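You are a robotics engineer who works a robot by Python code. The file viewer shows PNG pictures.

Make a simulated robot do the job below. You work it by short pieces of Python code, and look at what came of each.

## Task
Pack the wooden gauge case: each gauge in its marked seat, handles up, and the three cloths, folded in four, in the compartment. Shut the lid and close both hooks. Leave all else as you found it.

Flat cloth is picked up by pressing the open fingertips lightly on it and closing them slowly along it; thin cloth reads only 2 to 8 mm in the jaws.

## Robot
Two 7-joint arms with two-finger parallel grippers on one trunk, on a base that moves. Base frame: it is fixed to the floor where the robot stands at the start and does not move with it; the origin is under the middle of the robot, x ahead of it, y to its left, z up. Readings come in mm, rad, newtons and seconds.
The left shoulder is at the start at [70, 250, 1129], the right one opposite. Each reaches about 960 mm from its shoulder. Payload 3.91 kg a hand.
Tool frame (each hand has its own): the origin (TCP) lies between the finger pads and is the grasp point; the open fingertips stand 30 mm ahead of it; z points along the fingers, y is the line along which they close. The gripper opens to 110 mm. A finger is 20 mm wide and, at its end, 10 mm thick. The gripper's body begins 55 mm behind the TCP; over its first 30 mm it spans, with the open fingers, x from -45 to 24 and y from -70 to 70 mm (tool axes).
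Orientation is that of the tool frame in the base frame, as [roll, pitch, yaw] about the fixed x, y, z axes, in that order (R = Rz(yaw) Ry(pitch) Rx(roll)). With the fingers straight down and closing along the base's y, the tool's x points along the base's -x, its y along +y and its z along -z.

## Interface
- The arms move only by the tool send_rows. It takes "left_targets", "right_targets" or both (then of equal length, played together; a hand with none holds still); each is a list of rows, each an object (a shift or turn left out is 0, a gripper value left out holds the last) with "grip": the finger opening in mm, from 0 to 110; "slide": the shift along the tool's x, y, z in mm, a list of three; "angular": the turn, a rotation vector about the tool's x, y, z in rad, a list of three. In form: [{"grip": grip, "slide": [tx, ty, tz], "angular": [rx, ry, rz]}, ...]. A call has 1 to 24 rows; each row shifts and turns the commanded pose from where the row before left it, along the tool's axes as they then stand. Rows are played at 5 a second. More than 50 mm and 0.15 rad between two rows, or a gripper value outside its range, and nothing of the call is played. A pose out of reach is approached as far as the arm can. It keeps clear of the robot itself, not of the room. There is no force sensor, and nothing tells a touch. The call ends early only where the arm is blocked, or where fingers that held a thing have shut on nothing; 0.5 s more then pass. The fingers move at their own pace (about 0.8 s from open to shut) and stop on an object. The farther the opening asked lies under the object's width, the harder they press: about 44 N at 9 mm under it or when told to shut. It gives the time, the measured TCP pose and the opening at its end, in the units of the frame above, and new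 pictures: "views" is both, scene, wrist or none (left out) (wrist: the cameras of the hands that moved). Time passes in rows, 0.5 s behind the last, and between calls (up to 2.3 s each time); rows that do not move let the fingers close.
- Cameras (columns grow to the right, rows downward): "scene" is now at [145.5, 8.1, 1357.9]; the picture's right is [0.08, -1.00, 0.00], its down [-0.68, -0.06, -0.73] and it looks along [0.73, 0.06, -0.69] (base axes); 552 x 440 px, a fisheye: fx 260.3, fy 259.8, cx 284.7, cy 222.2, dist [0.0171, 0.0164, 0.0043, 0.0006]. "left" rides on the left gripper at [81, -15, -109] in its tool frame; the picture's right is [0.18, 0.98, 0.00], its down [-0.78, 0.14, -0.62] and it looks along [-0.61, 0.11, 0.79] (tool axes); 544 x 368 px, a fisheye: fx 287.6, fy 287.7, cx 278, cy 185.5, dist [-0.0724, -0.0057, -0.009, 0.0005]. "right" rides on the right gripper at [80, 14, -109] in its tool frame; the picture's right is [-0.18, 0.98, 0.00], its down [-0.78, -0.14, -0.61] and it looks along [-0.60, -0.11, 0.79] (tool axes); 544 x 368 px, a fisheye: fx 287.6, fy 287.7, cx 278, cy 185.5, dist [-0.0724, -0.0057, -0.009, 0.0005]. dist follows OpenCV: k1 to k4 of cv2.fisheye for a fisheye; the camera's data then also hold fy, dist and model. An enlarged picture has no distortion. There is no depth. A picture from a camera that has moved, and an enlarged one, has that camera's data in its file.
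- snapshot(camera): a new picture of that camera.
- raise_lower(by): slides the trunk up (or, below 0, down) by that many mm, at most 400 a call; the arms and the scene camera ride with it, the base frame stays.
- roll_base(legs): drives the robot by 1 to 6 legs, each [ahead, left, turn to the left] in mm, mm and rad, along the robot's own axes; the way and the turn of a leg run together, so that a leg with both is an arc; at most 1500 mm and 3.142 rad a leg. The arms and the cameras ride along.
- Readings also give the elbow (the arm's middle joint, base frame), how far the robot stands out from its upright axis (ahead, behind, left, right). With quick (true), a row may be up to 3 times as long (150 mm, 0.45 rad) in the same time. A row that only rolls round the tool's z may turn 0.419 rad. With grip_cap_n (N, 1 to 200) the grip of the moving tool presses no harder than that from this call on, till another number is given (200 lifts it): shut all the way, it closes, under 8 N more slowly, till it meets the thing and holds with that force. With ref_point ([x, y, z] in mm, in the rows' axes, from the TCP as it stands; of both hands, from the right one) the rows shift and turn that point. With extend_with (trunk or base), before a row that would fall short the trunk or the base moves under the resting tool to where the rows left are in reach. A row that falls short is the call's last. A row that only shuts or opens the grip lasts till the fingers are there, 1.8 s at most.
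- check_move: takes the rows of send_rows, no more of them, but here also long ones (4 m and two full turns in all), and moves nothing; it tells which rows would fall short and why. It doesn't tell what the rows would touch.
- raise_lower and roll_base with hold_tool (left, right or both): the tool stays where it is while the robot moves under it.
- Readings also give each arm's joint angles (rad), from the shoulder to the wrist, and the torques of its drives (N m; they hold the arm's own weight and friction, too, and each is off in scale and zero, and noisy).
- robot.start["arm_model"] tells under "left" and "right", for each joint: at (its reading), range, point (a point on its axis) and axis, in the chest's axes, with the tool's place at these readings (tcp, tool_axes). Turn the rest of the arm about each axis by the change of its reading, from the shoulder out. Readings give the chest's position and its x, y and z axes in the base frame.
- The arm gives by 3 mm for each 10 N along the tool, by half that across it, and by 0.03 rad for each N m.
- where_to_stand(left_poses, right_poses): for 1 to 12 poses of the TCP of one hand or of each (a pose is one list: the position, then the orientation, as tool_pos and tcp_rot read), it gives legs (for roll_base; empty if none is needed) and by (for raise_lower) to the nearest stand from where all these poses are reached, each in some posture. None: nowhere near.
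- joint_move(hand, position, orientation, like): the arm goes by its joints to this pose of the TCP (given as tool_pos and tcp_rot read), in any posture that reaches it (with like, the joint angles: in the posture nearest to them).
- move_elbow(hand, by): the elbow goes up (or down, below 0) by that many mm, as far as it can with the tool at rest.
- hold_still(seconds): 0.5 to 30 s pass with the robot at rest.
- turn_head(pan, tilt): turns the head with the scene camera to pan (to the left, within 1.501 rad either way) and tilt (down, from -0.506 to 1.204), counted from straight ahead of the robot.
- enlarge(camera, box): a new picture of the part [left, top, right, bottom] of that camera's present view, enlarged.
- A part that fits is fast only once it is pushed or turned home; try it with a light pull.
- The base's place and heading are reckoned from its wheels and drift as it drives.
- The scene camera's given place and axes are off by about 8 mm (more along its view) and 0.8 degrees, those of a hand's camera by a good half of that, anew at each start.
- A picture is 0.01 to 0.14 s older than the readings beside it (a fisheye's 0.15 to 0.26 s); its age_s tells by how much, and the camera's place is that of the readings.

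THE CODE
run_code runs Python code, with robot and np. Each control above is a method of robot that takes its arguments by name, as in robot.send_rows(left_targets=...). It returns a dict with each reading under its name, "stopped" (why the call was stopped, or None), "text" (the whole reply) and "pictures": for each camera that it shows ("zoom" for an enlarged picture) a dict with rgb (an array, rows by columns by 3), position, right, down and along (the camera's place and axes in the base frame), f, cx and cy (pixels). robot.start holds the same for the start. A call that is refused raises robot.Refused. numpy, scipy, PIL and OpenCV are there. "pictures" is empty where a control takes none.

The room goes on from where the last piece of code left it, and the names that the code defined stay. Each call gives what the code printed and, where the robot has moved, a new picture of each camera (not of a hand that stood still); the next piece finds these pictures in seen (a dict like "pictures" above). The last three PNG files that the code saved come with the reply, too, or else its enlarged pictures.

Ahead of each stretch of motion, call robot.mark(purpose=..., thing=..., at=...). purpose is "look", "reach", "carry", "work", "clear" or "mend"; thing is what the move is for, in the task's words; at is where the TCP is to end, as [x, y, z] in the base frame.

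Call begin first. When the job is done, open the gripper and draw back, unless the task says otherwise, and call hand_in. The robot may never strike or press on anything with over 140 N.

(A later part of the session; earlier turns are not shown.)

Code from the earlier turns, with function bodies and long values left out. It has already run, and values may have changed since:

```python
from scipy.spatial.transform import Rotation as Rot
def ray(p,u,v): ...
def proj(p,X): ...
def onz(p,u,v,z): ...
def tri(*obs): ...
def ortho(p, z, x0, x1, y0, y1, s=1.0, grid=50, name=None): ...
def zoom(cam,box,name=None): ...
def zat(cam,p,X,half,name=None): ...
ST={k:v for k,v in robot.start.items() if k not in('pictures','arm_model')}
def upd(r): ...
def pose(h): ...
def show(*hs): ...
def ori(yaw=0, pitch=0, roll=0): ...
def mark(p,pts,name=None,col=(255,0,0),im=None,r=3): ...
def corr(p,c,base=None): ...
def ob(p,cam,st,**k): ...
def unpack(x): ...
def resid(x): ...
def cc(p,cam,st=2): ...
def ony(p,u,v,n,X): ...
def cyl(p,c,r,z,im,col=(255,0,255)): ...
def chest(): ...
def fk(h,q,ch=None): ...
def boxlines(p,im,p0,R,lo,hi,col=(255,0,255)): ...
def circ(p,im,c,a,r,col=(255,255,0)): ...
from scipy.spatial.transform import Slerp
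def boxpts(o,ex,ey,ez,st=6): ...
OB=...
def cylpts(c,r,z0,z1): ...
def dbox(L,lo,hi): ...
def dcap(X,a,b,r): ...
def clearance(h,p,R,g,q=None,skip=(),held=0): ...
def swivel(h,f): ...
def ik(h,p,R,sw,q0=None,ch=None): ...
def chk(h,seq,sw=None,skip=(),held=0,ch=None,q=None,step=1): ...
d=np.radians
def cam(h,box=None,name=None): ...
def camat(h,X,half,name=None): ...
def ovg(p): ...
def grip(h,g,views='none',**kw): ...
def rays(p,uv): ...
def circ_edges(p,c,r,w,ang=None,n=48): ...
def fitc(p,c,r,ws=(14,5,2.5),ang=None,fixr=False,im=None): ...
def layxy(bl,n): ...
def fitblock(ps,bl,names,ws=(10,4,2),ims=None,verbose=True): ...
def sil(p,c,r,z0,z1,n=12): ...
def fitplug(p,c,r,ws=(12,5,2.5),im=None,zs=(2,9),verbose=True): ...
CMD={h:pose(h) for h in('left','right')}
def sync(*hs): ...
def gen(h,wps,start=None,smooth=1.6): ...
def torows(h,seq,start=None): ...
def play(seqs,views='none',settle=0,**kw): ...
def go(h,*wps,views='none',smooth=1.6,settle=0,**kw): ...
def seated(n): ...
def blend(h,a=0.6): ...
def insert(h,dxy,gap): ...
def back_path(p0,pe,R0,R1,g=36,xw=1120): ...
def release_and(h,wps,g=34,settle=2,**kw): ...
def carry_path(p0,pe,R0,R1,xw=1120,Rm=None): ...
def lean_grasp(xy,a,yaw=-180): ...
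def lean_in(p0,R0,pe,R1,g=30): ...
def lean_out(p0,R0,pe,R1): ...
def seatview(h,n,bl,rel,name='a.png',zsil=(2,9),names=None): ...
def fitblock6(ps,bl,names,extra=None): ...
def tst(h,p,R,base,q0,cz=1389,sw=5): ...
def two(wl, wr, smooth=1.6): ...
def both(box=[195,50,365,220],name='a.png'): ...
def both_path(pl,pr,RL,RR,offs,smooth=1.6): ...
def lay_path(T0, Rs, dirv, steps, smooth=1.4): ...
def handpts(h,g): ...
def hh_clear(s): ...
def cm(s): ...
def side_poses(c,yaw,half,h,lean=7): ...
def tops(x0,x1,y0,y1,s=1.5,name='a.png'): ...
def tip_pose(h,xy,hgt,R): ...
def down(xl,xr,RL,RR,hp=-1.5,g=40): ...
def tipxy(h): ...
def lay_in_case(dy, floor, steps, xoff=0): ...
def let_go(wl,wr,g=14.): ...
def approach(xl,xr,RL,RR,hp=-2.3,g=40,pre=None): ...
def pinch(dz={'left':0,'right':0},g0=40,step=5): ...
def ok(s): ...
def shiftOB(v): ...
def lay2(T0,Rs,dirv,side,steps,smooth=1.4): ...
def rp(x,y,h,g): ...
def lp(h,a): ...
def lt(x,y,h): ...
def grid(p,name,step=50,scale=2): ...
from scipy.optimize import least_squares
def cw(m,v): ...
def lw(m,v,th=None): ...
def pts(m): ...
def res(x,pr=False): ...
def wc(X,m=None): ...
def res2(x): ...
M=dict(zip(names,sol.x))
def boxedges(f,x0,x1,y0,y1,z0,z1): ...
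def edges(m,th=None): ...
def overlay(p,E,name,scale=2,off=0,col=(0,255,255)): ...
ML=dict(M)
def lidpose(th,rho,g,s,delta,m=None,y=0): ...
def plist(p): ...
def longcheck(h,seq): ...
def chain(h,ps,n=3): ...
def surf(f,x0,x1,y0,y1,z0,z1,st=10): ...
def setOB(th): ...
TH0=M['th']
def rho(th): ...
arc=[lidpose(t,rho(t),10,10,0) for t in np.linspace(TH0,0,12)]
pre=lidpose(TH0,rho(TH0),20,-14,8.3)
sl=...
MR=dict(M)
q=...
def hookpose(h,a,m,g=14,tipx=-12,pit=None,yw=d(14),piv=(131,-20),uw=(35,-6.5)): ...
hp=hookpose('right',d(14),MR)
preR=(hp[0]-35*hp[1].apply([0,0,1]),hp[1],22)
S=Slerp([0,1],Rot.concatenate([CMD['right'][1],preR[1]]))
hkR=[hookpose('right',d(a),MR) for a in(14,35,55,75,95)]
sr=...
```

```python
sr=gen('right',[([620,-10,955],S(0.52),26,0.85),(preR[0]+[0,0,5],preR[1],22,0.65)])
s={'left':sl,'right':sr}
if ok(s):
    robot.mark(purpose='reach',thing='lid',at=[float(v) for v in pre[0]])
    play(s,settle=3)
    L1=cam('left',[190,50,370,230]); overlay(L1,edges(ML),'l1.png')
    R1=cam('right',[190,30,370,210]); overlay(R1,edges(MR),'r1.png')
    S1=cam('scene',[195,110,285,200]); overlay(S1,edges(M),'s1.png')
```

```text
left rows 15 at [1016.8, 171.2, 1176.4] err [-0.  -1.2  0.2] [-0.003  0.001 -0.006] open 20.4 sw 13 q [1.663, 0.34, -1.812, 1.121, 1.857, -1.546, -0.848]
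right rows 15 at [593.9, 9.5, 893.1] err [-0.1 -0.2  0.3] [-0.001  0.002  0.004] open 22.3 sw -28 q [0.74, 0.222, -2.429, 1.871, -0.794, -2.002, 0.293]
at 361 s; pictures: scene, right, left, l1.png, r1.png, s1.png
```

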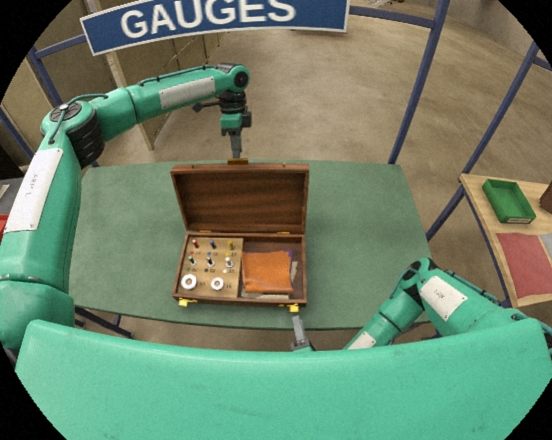

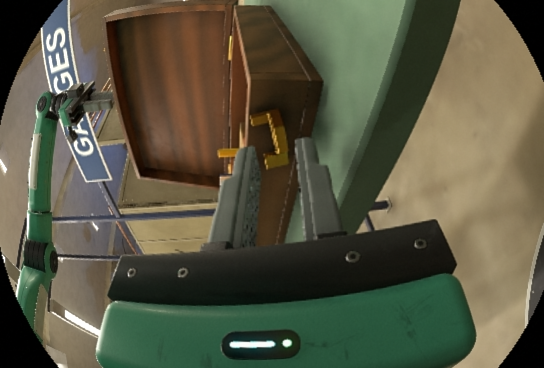

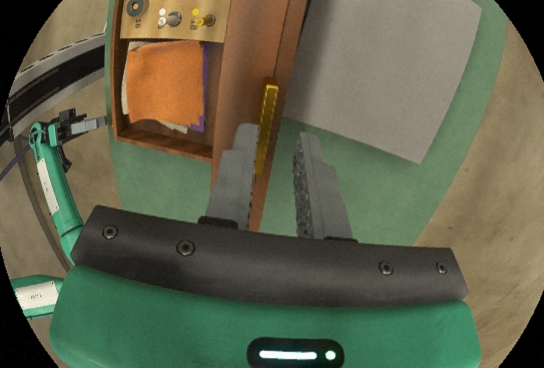

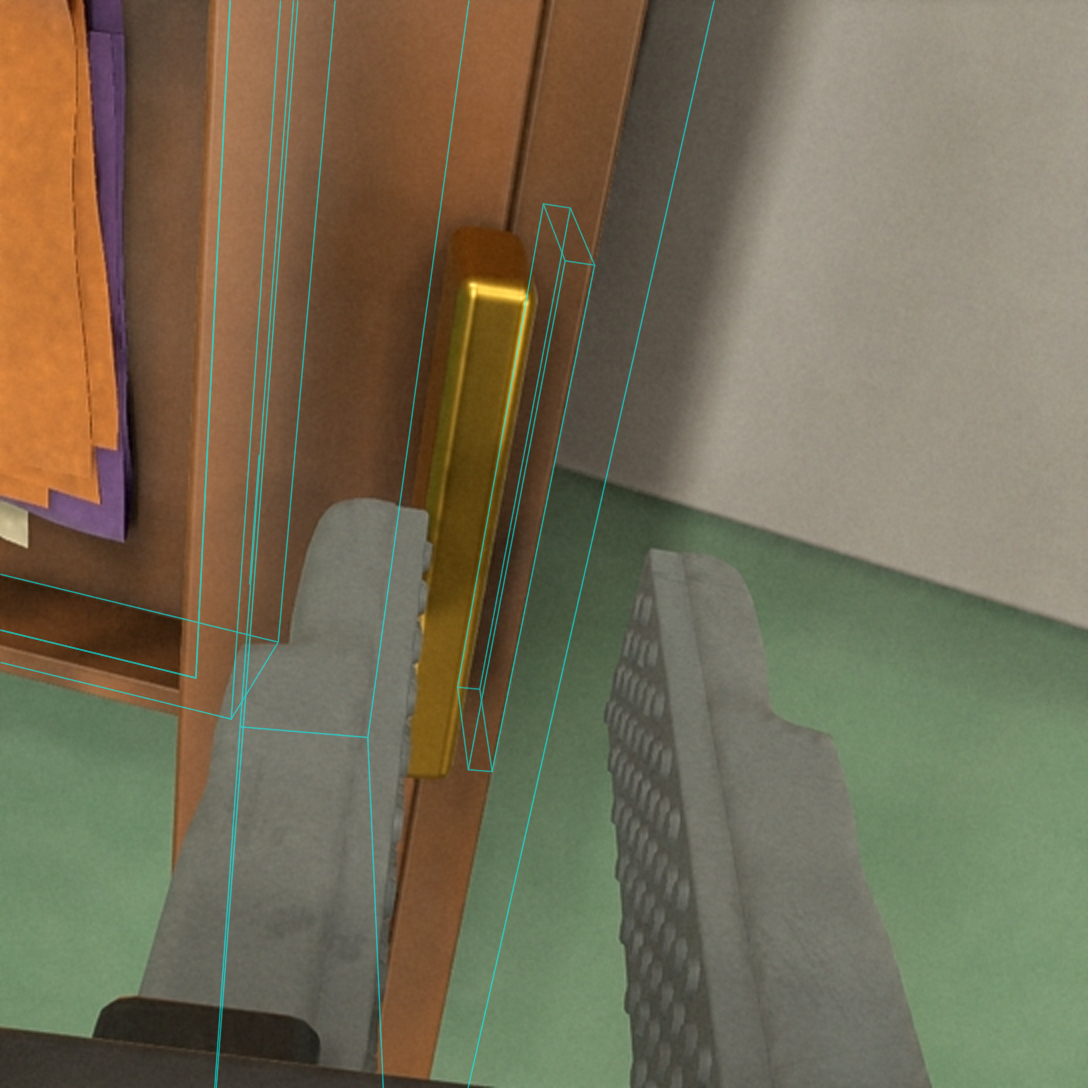

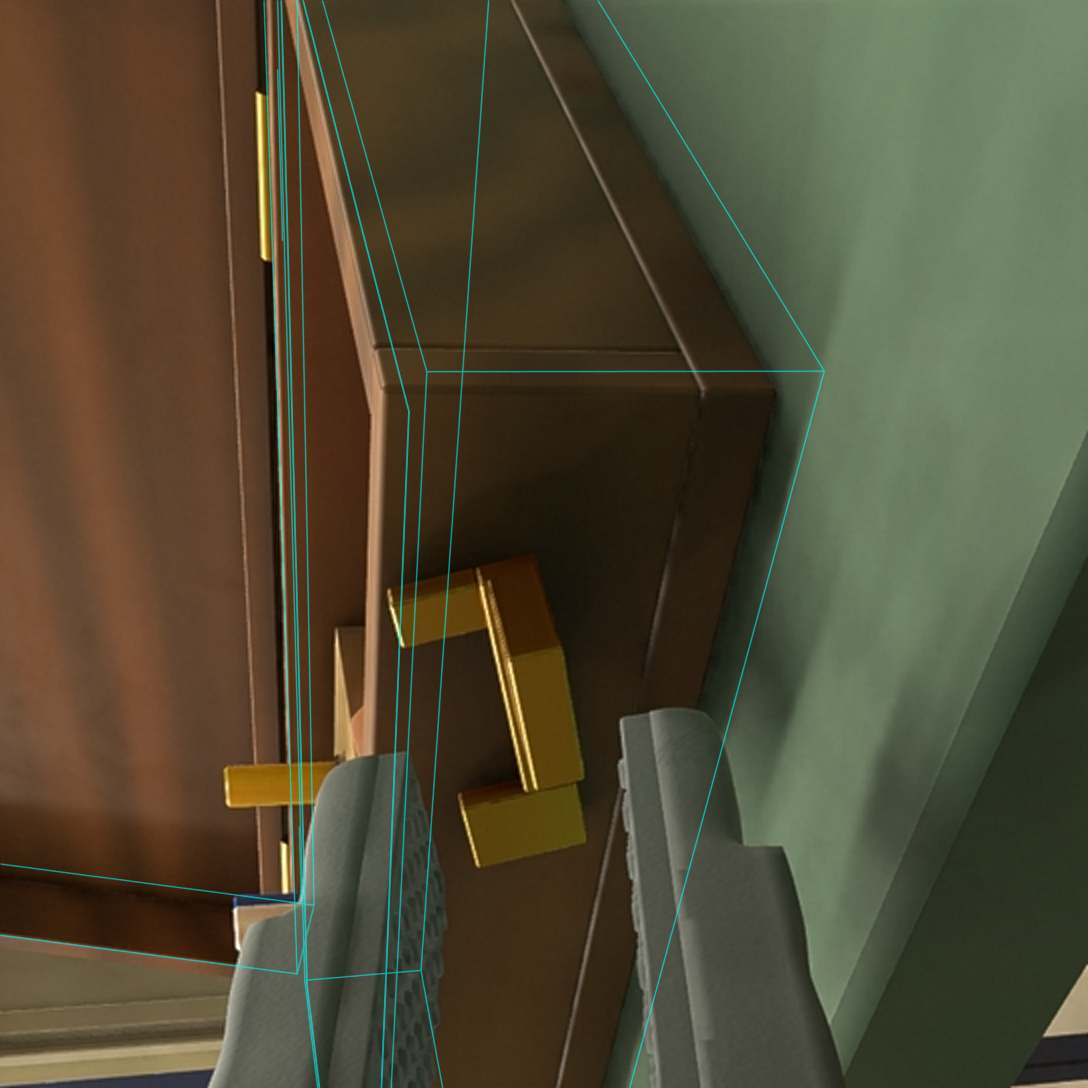

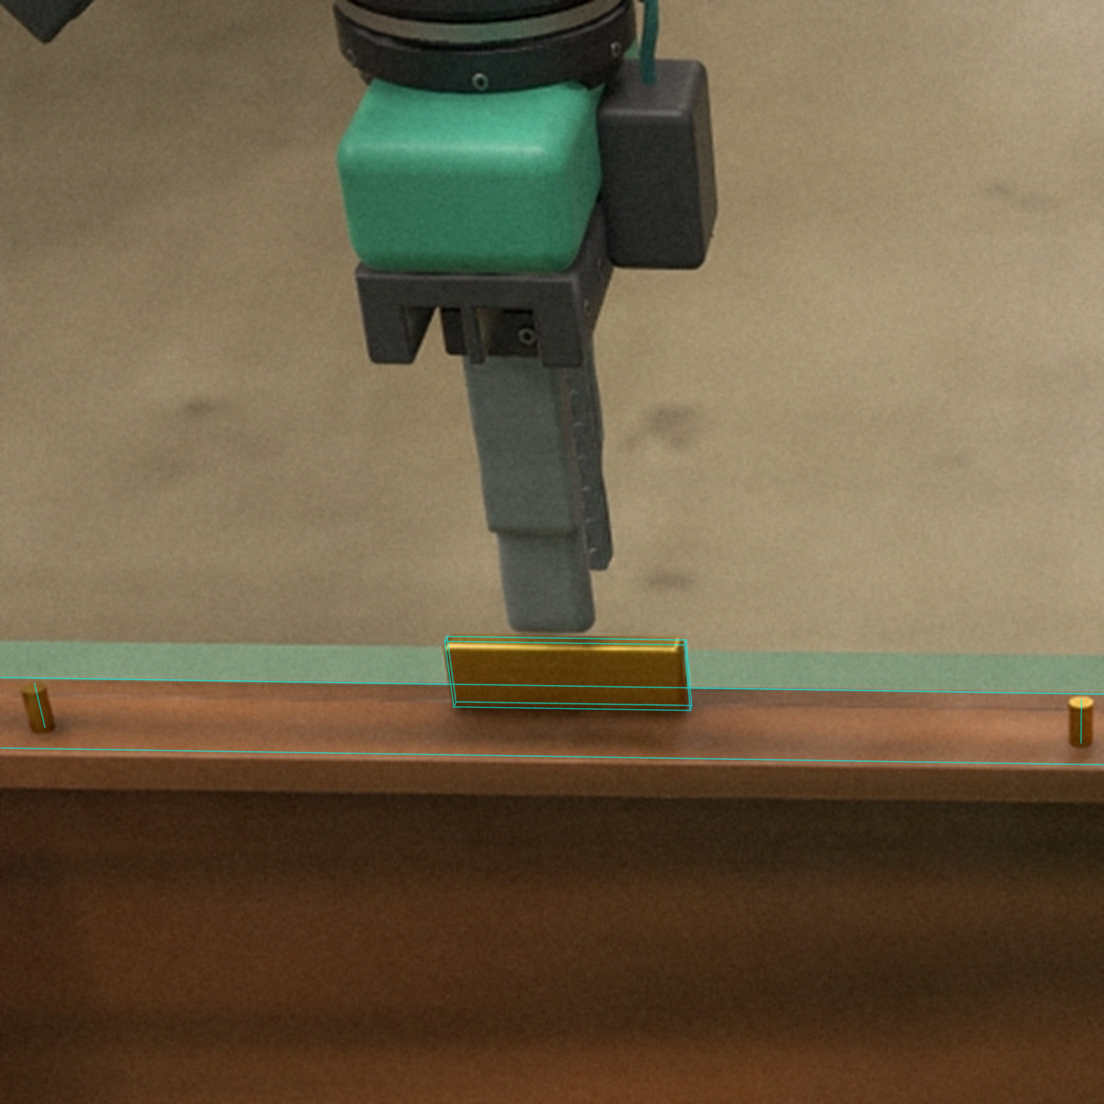

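```python
def linres(p,a,b,u,v):
    # distance (mm) between 3D line a-b and the ray of display pixel
    r=ray(p,u/2-.25,v/2-.25); n=np.cross(r,b-a); n/=np.linalg.norm(n); return (a-p['position'])@n
def ptres(p,X,u,v): return (proj(p,X)-(np.array([u,v])/2-0.25))*np.linalg.norm(X-p['position'])/p['f']
pL,RL=pose('left'); gL=ST['left_opening']
def rs(x):
    o=x[:3]; z0,z1,zs=x[3:6]; l=lambda v: lw(M,v)+o
    r=list(ptres(L1,l([-18,30.2,z0]),460,279))+list(ptres(L1,l([-18,30.2,z1]),539,289))+list(ptres(L1,l([-18,-30.2,z1]),448,778))
    r+=list(ptres(L1,l([0,30.2,z0]),452,228))+list(ptres(L1,l([0,30.2,z1]),523,234))
    for u,v in((648,0),(432,1088)): r.append(linres(L1,l([0,-100,40.4]),l([0,100,40.4]),u,v))
    for u,v in((543,0),(415,780)): r.append(linres(L1,l([0,-100,zs]),l([0,100,zs]),u,v))
    for u,v in((210,0),(175,870)): r.append(linres(L1,l([0,-100,.5]),l([0,100,.5]),u,v)*x[6]*0+0)
    X=pL+RL.apply([-9,-gL/2,30])-o
    r+=list(0.5*ptres(S1,X,594,622))
    return np.array(r)
so=least_squares(rs,[0,0,0,25,32,32,1]); print(so.x.round(1),so.fun.round(1))
MT=dict(M); MT['x0']+=so.x[0]; MT['y0']+=so.x[1]; MT['z0']+=so.x[2]; MT['tz0'],MT['tz1']=so.x[3:5]
fe=[(pL+RL.apply([-10,k*gL/2,30]),pL+RL.apply([10,k*gL/2,30])) for k in(1,-1)]+[(pL+RL.apply([10,k*gL/2,0]),pL+RL.apply([10,k*gL/2,30])) for k in(1,-1)]
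overlay(L1,edges(MT)+fe,'l1.png'); L2=cam('left',[80,0,400,260]); overlay(L2,edges(MT),'l2.png')
print('tab tip in tool',RL.inv().apply(lw(MT,[-18,0,MT['tz0']])-pL).round(1),RL.inv().apply(lw(MT,[-18,0,MT['tz1']])-pL).round(1))
```

```text
[-2.6 -1.6  4.9 24.1 31.5 29.9  1. ] [ 0.4 -0.1  0.2  0.   0.   2.  -0.2 -1.1 -0.3 -0.6  0.5 -0.2  0.  -0.   0.   0.  -0.4 -1.4]
tab tip in tool [ -0.7 -10.7  40.1] [-0.6 -3.3 40.9]
at 361 s; pictures: l1.png, l2.png
```

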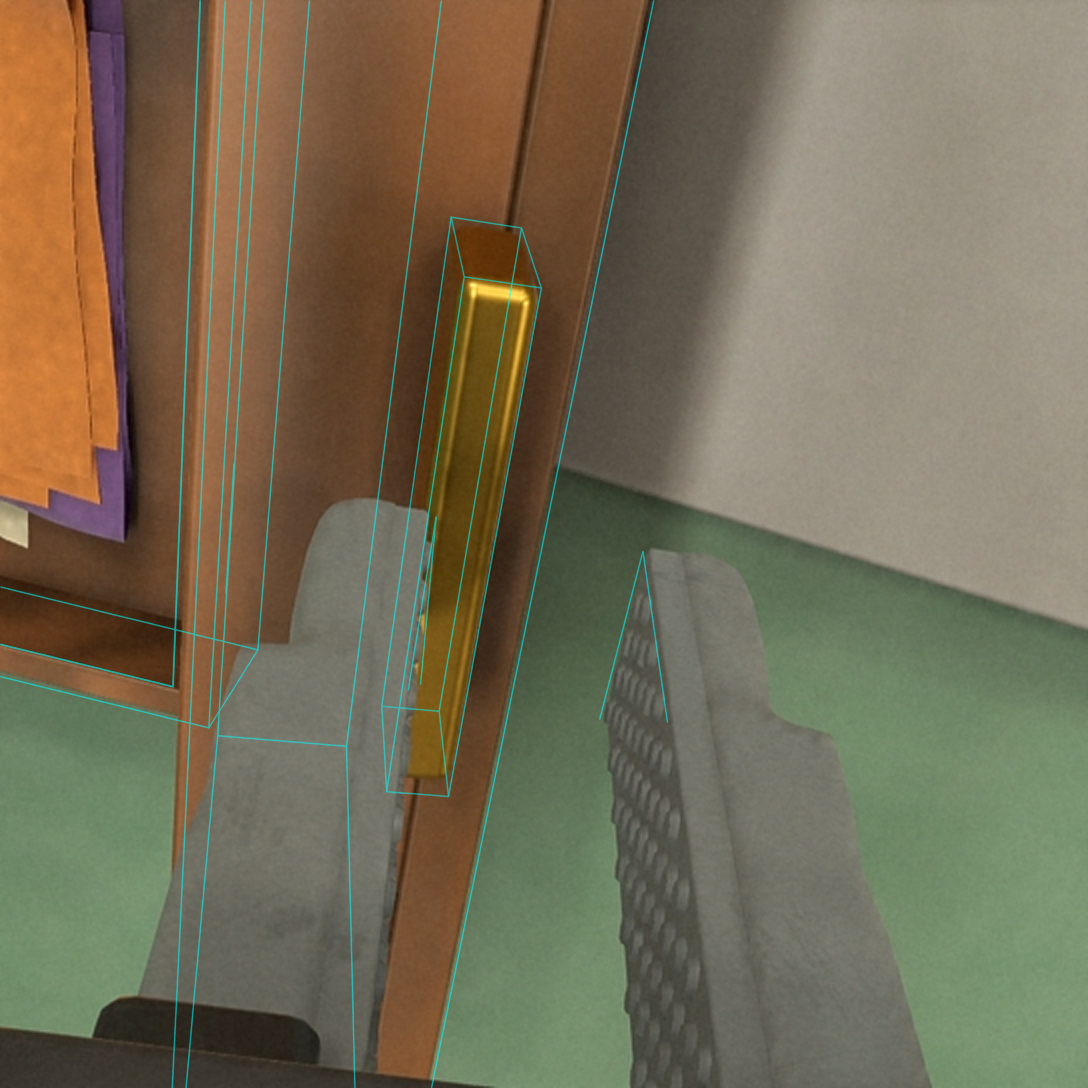

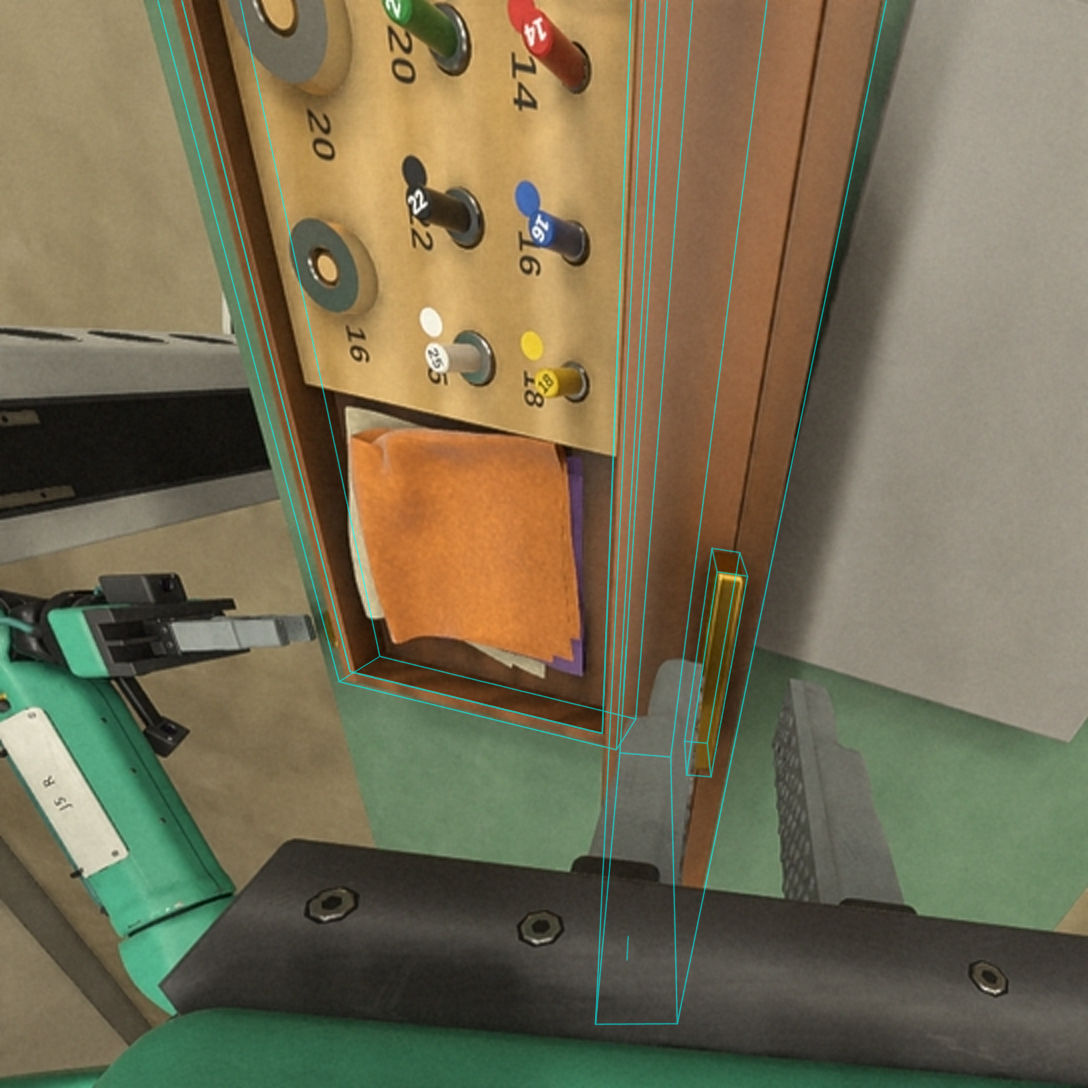

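```python
def lidm(o):
    m=dict(M); m['x0']+=o[0]; m['y0']+=o[1]; m['z0']+=o[2]; m['tz0'],m['tz1']=24.2,31.7; return m
o0=np.array([-2.6,-1,3.8]); o1=np.array([0.5,-0.5,1.5])
def lp(th,o,g=13,s=10,dl=None):
    p=lidpose(th,rho(th),g,s,(g-7.5)/2-0.3 if dl is None else dl,lidm(o)); return p
e0=lp(TH0,o0,19,-5); e1=lp(TH0,o0,19,10)
s1=gen('left',[(*e0,0.25),(*e1,0.25)],smooth=1.0)
ths=np.linspace(TH0,d(55),11)
w=[(*lp(t,o0+(o1-o0)*i/10,13),0.18 if i<2 else 0.4) for i,t in enumerate(ths)][1:]
s2=gen('left',w,start=(*e1[:2],13))
print(len(s1),len(s2),e1[0],s2[-1][0])
if ok({'left':s1+s2}):
    robot.mark(purpose='reach',thing='lid',at=[float(v) for v in e1[0]])
    r=play({'left':s1+[(*e1[:2],13)]},settle=1)
    L1=cam('left',[190,50,370,230]); overlay(L1,edges(lidm(o0)),'l1.png')
    print(ST['left_opening'],ST['left_joint torques'])
```

```text
4 16 [1006.504  171.542 1156.737] [ 780.002  180.729 1138.731]
left rows 6 at [1006.7, 170.5, 1157.0] err [ 0.2 -1.   0.3] [-0.002  0.003 -0.006] open 13.4 sw 13 q [1.639, 0.356, -1.815, 1.164, 1.838, -1.517, -0.822]
13.4 [23.95, -1.05, 7.75, -0.83, -0.02, -0.22, 0.12]
at 363 s; pictures: scene, left, l1.png
```

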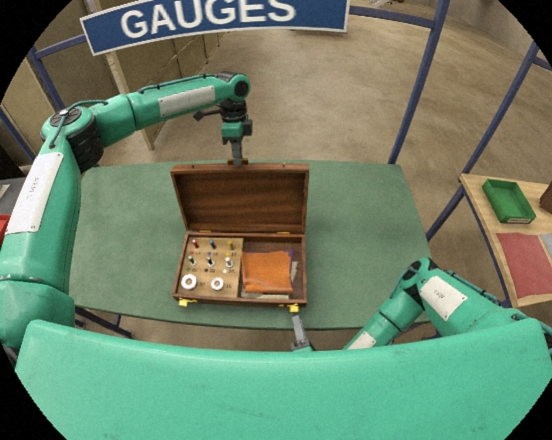

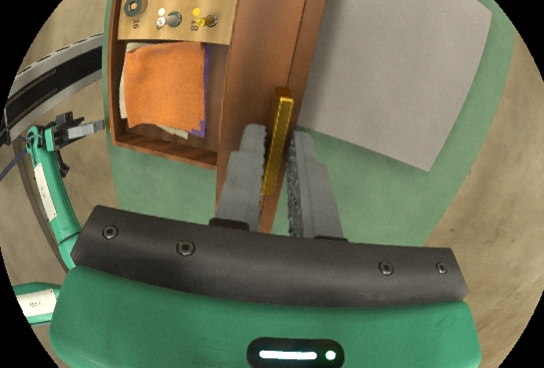

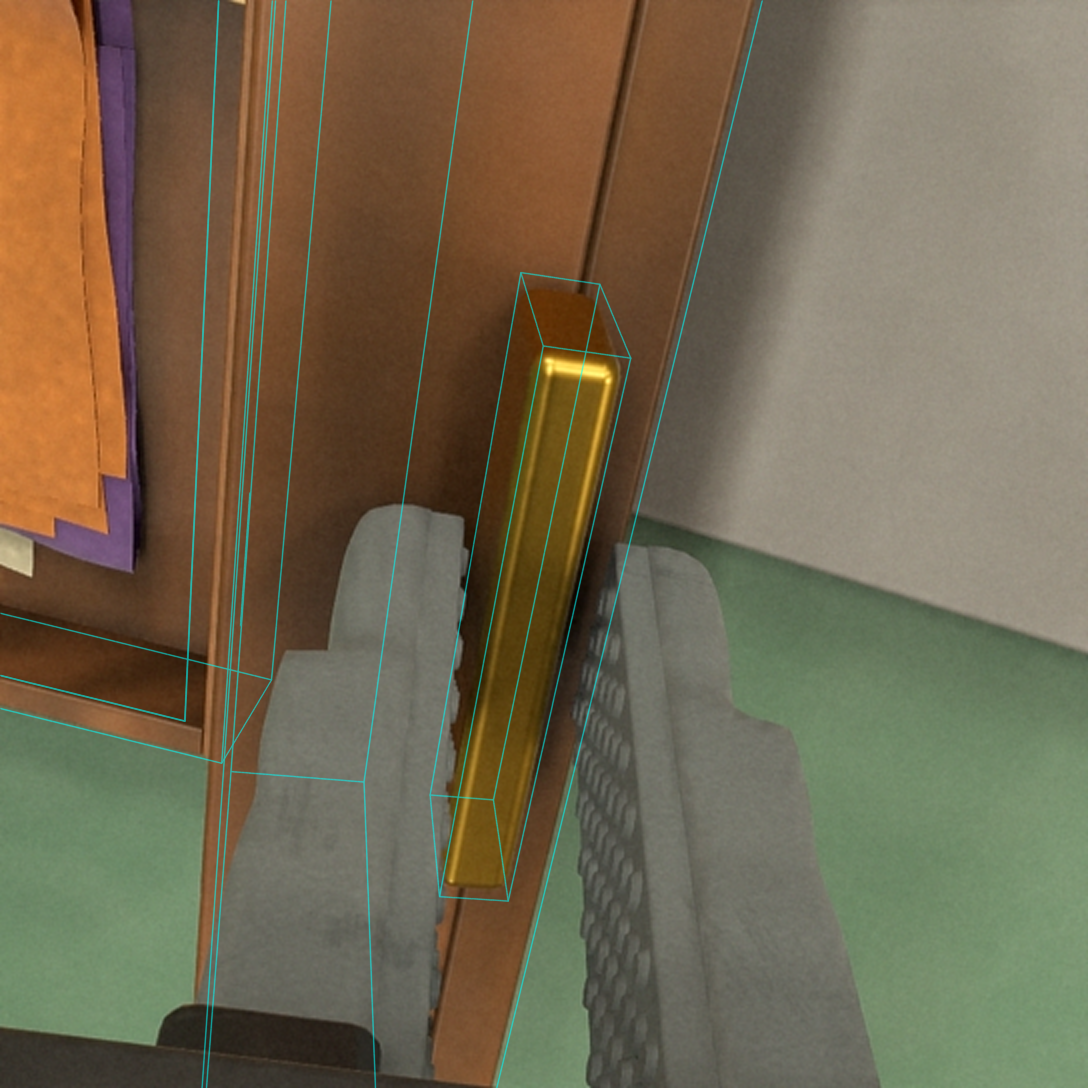

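```python
S1=cam('scene',[215,135,265,185]); overlay(S1,edges(lidm([0,0,0])),'s1.png')
def tabfit(p,obs,th):
    # tab pose in the tool frame from its 4 tip corners (true width 60)
    pL,RL=pose('left'); m=lidm([0,0,0])
    def rs(o): return np.concatenate([ptres(p,lw(m,v,th)+o,u,vv) for v,(u,vv) in obs])
    so=least_squares(rs,[0,0,0]); o=so.x
    print('o',o.round(1),'res',so.fun.round(1),'tip in tool',RL.inv().apply(lw(m,[-18,0,24.2],th)+o-pL).round(1),RL.inv().apply(lw(m,[-18,0,31.7],th)+o-pL).round(1)); return o
tabfit(L1,[([-18,29.7,24.5],(538,349)),([-18,29.7,31.4],(622,360)),([-18,-29.7,24.5],(443,888)),([-18,-29.7,31.4],(505,890))],TH0)
```

```text
o [-3.  -0.9  3.1] res [ 0.3  0.  -0.   0.  -0.2 -0.1 -0.1  0.1] tip in tool [ 1.1 -4.1 21.1] [ 1.2  3.3 21.8]
at 363 s; pictures: s1.png
```

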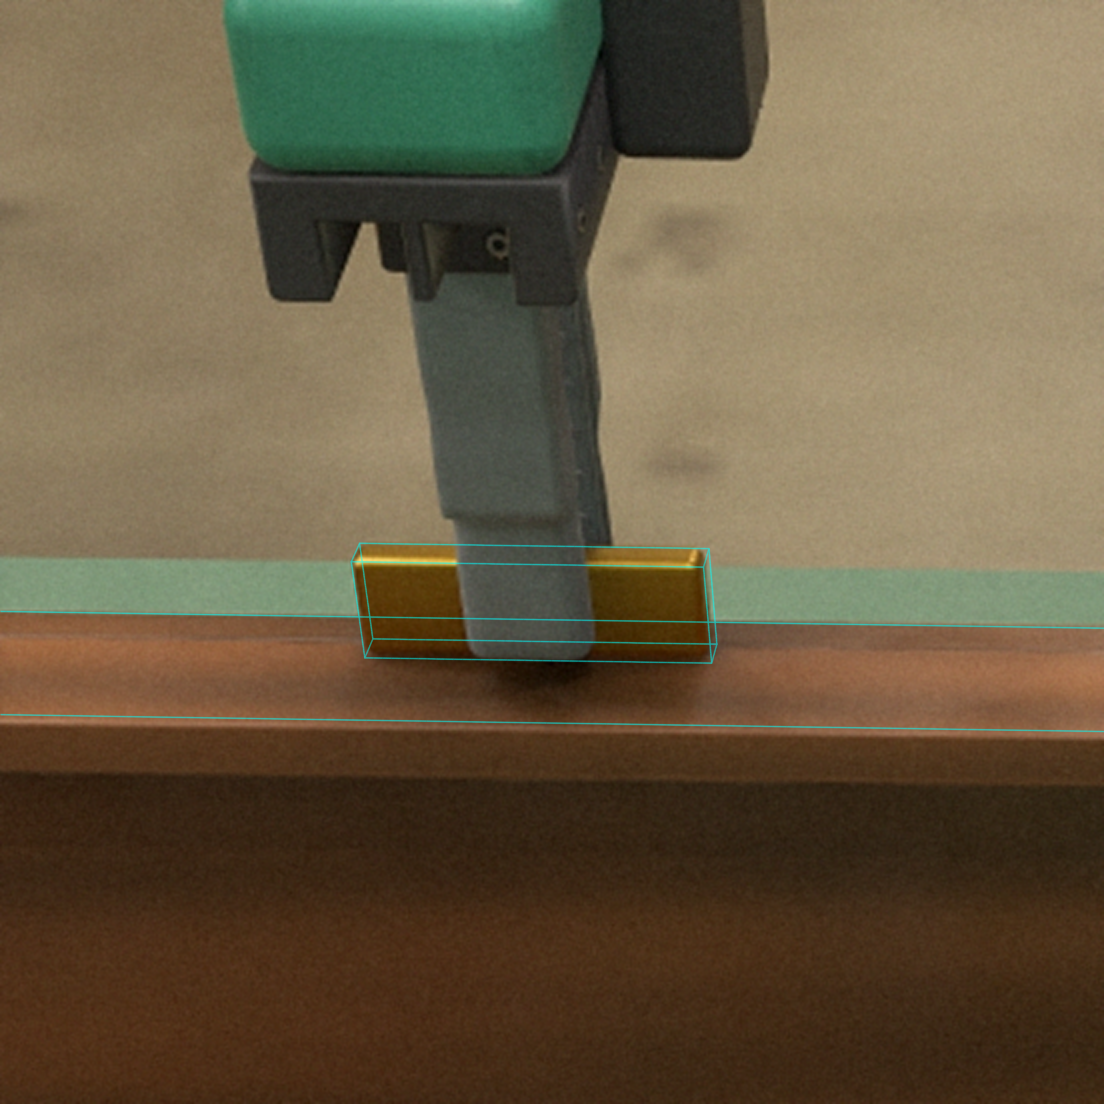

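```python
o0=np.array([-3,-1,3.1])
w=[(*lp(t,o0+(o1-o0)*i/10,13,11.5),0.2 if i<2 else 0.4) for i,t in enumerate(ths)][1:]
s2=gen('left',w)
if ok({'left':s2}):
    robot.mark(purpose='work',thing='lid',at=[float(v) for v in s2[-1][0]])
    r=play({'left':s2},settle=2)
    L1=cam('left',[190,50,370,230]); overlay(L1,edges(lidm(o1),d(55)),'l1.png')
    S1=cam('scene',[150,150,330,330]); overlay(S1,edges(lidm([0,0,0]),d(55)),'s1.png')
    print(ST['left_opening'],ST['left_joint torques'])
```

```text
left rows 18 at [780.7, 179.9, 1138.3] err [-0.1 -0.8  0.8] [ 0.     0.001 -0.001] open 13.4 sw 16 q [1.716, 0.66, -2.03, 2.372, 0.806, -1.351, 0.29]
13.4 [14.96, -1.33, 7.01, 1.44, -0.91, -0.12, 0.11]
at 366 s; pictures: scene, left, l1.png, s1.png
```

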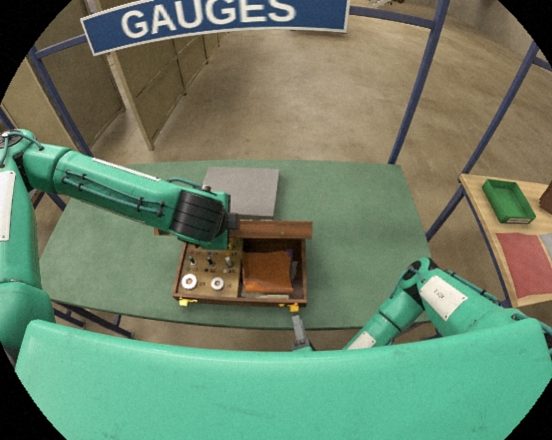

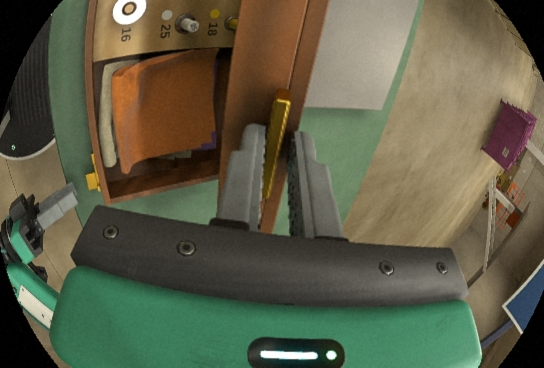

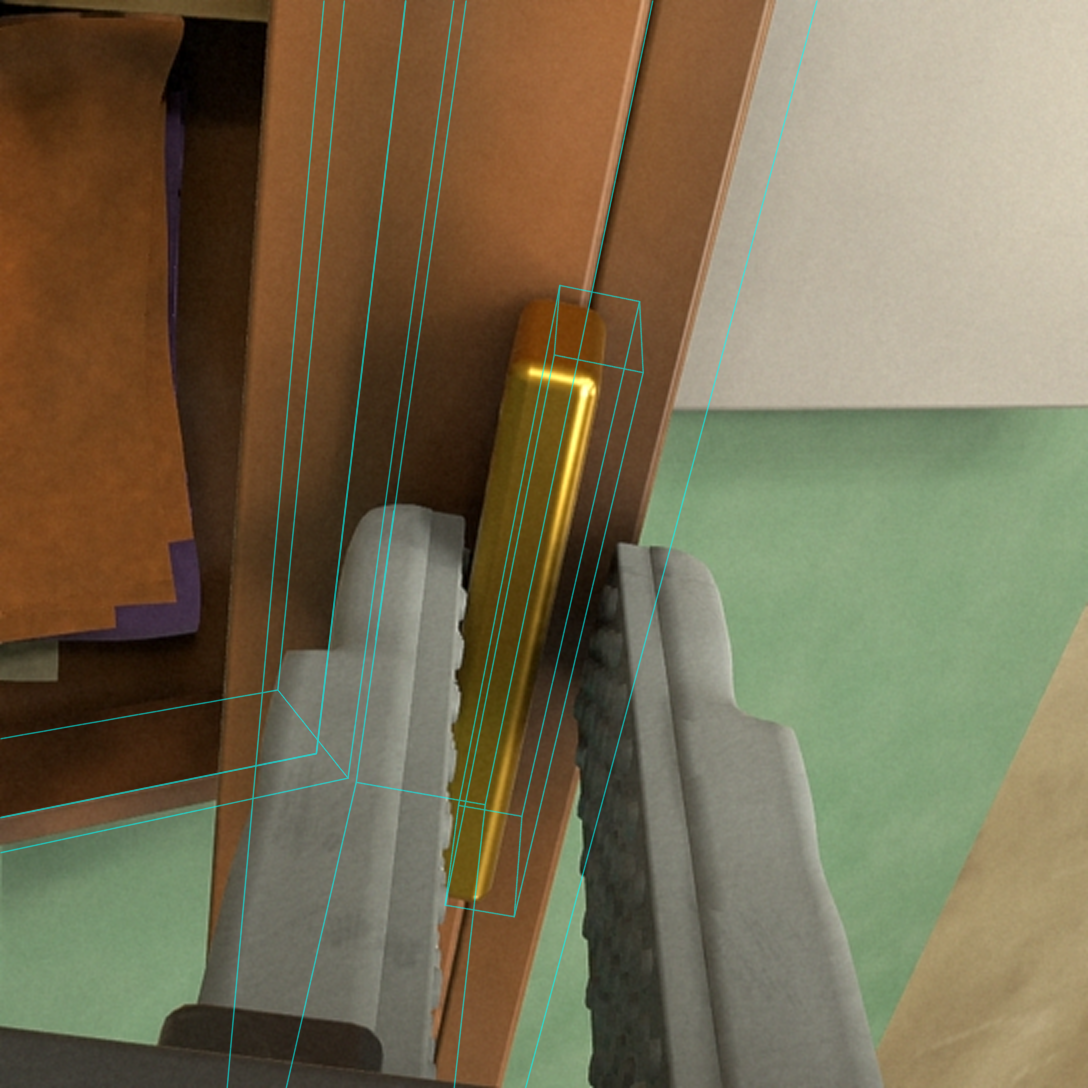

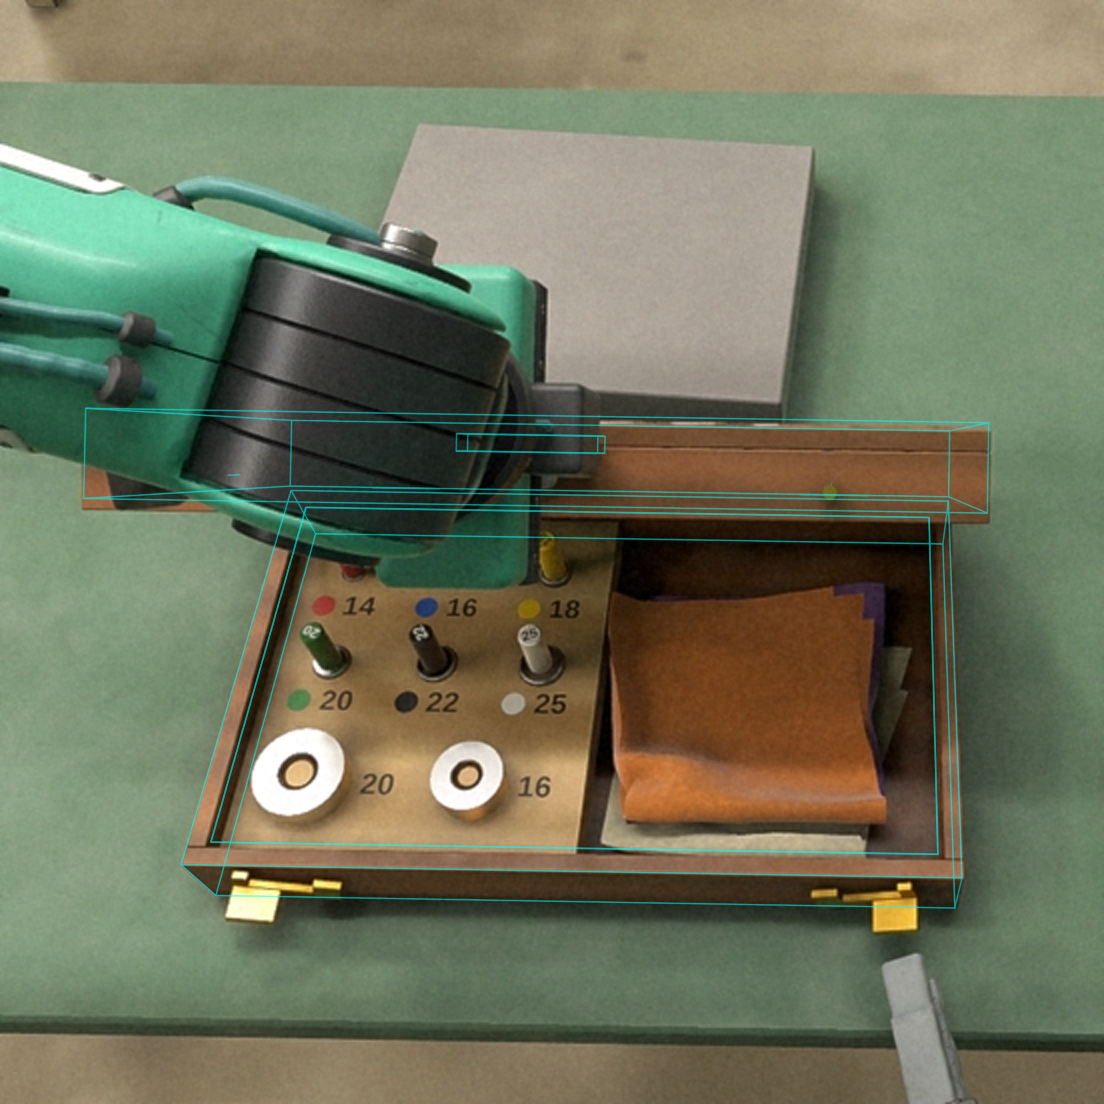

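```python
o=tabfit(L1,[([-18,29.7,24.5],(512,360)),([-18,29.7,31.4],(601,378)),([-18,-29.7,31.4],(490,903))],d(54.3))
o1=np.array([1.0,-0.5,0.8]); o2=np.array([1.5,0,1.0])
ths=np.linspace(d(55),d(9),11)
w=[(*lp(t,o1+(o2-o1)*i/10,13,11),0.4 if i<9 else 0.3) for i,t in enumerate(ths)][1:]
s2=gen('left',w)
s3=gen('left',[(*lp(0,o2,13,10),0.2)],start=s2[-1])
print(len(s2),s2[-1][0],s3[-1][0])
setOB(d(9)); print(clearance('left',*s2[-1])[:3]); setOB(0); print(clearance('left',*s3[-1])[:3]); print(hh_clear({'left':s2+s3,'right':[(*CMD['right'],22)]*len(s2+s3)}))
if ok({'left':s2+s3}):
    robot.mark(purpose='work',thing='lid',at=[float(v) for v in s2[-1][0]])
    r=play({'left':s2},settle=2)
    L1=cam('left',[190,50,370,230]); overlay(L1,edges(lidm(o2),d(8.3)),'l1.png')
    L2=cam('left',[60,0,400,260]); overlay(L2,edges(lidm(o2),d(8.3)),'l2.png')
    print(ST['left_opening'],ST['left_joint torques'])
```

```text
o [ 1.9 -1.7 -0.4] res [ 0.7  0.1 -0.1 -0.1 -0.6 -0. ] tip in tool [-0.4 -6.9 21.5] [-0.4  0.5 21. ]
15 [652.434 186.094 973.234] [643.496 186.432 932.332]
[(2.4, 'lid', 'fing'), (48.5, 'case', 'fing'), (72.3, 'sr16', 'fing')]
[(2.4, 'lid', 'fing'), (14.1, 'case', 'fing'), (52.2, 'table', 'body')]
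[267, 251, 232, 214, 195, 177, 160, 143, 128, 113, 102, 94, 89, 86, 86, 86, 86, 86, 86, 86, 86, 86]
left rows 17 at [652.5, 185.1, 973.3] err [ 0.1 -1.   0.1] [ 0.     0.002 -0.004] open 13.8 sw -17 q [0.834, 0.579, -2.231, 2.224, -0.723, -1.899, 0.41]
13.8 [8.31, 1.81, 4.33, 7.82, -1.52, -0.64, 0.08]
at 370 s; pictures: scene, left, l1.png, l2.png
```

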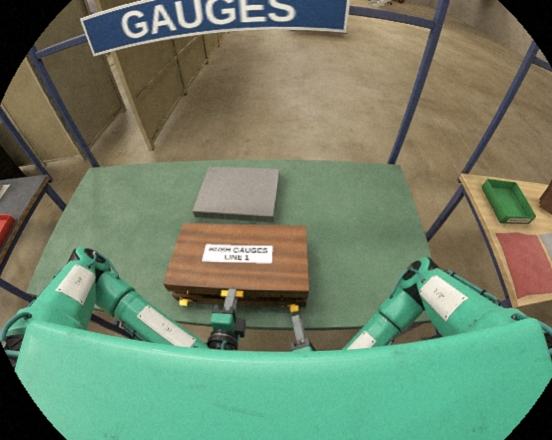

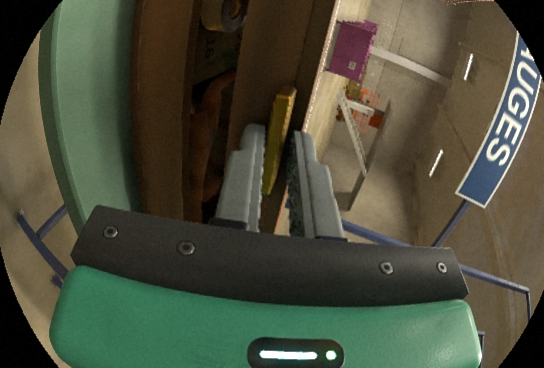

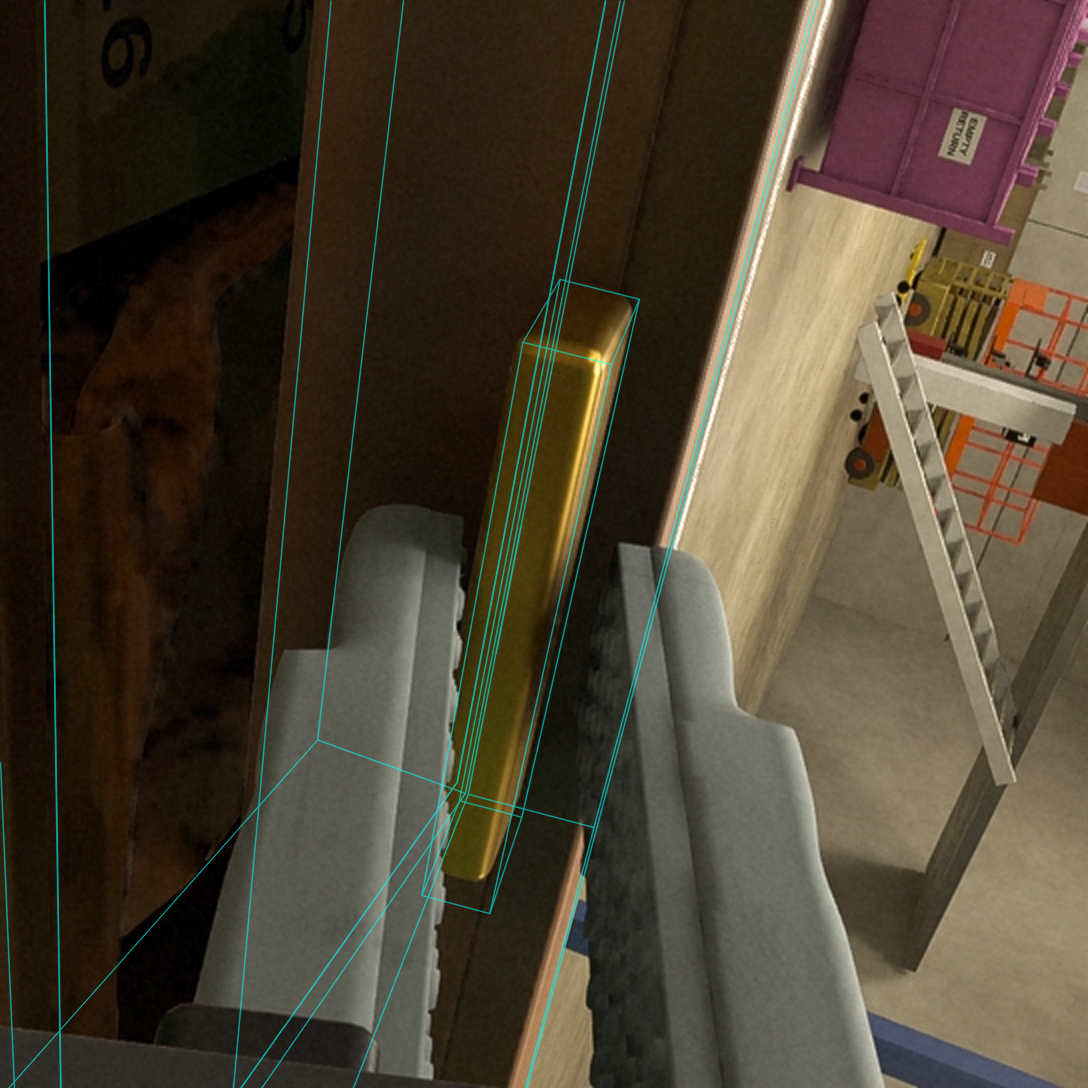

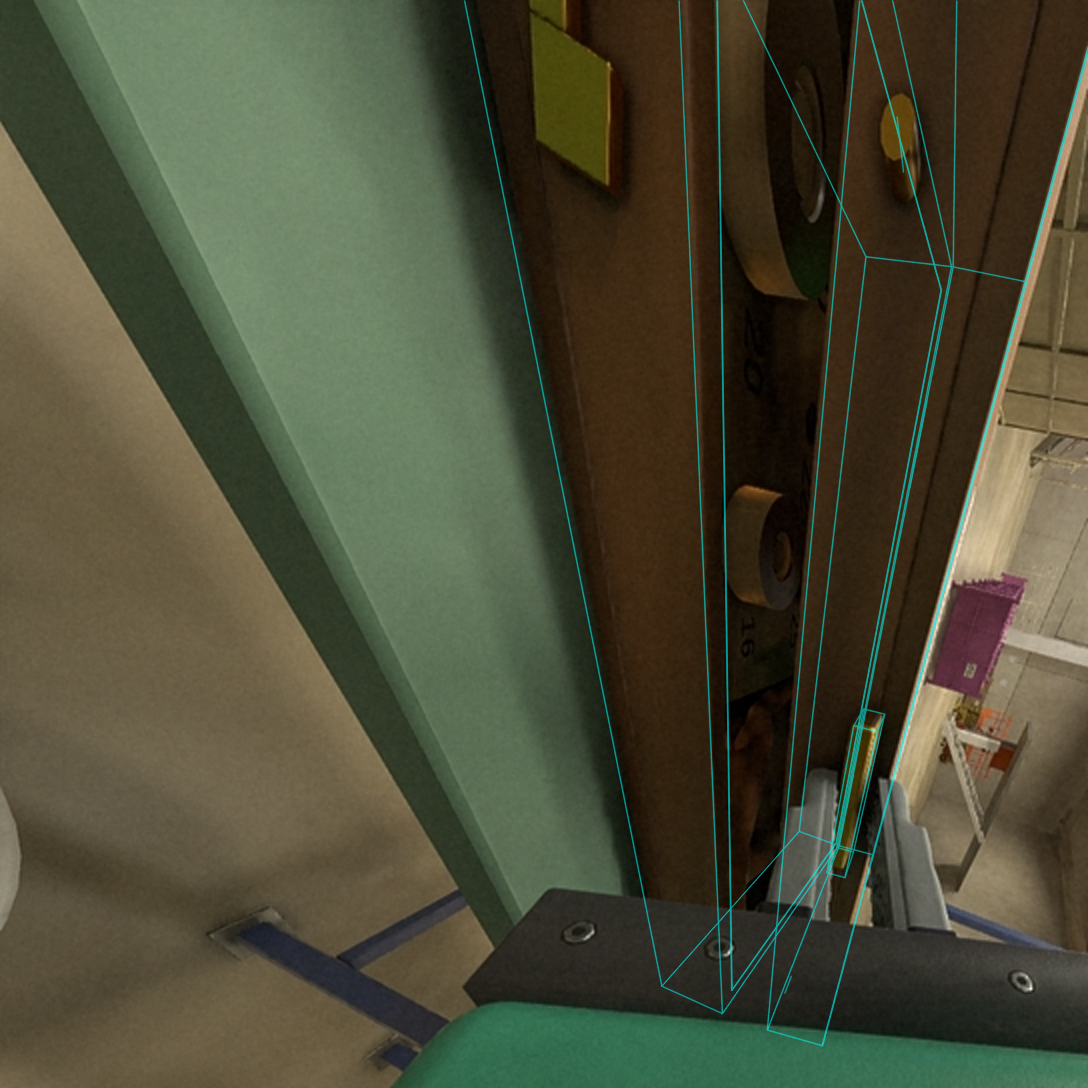

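```python
o=tabfit(L1,[([-18,29.7,24.5],(520,344)),([-18,29.7,31.4],(606,360)),([-18,-29.7,31.4],(487,882))],d(8.3))
o2=np.array([2.5,0,1.0])
s3=gen('left',[(*lp(d(4),o2,13,10.5),0.2),(*lp(d(0),o2,13,10),0.12)],smooth=1.0)
if ok({'left':s3}):
    robot.mark(purpose='work',thing='lid',at=[float(v) for v in s3[-1][0]])
    r=play({'left':s3},settle=2)
    L1=cam('left',[190,50,370,230]); overlay(L1,edges(lidm(o2),0),'l1.png')
    R1=cam('right',[190,30,370,210]); grid(R1,'r1.png')
    L2=cam('left',[130,0,330,120]); grid(L2,'l2.png')
    print(ST['left_opening'],ST['left_joint torques'])
```

```text
o [ 7.  -1.6 -0.8] res [ 0.3 -0.2 -0.4  0.1  0.1  0.1] tip in tool [-0.3 -6.7 25. ] [-0.3  0.7 23.6]
left rows 9 at [644.6, 185.0, 934.4] err [ 0.1 -1.4  2.1] [-0.001 -0.004 -0.002] open 13.8 sw -31 q [0.602, 0.618, -2.077, 2.047, -0.993, -1.798, 0.38]
13.8 [5.2, 3.07, 1.78, 6.71, -0.6, -0.38, 0.13]
at 372 s; pictures: scene, left, l1.png, r1.png, l2.png
```

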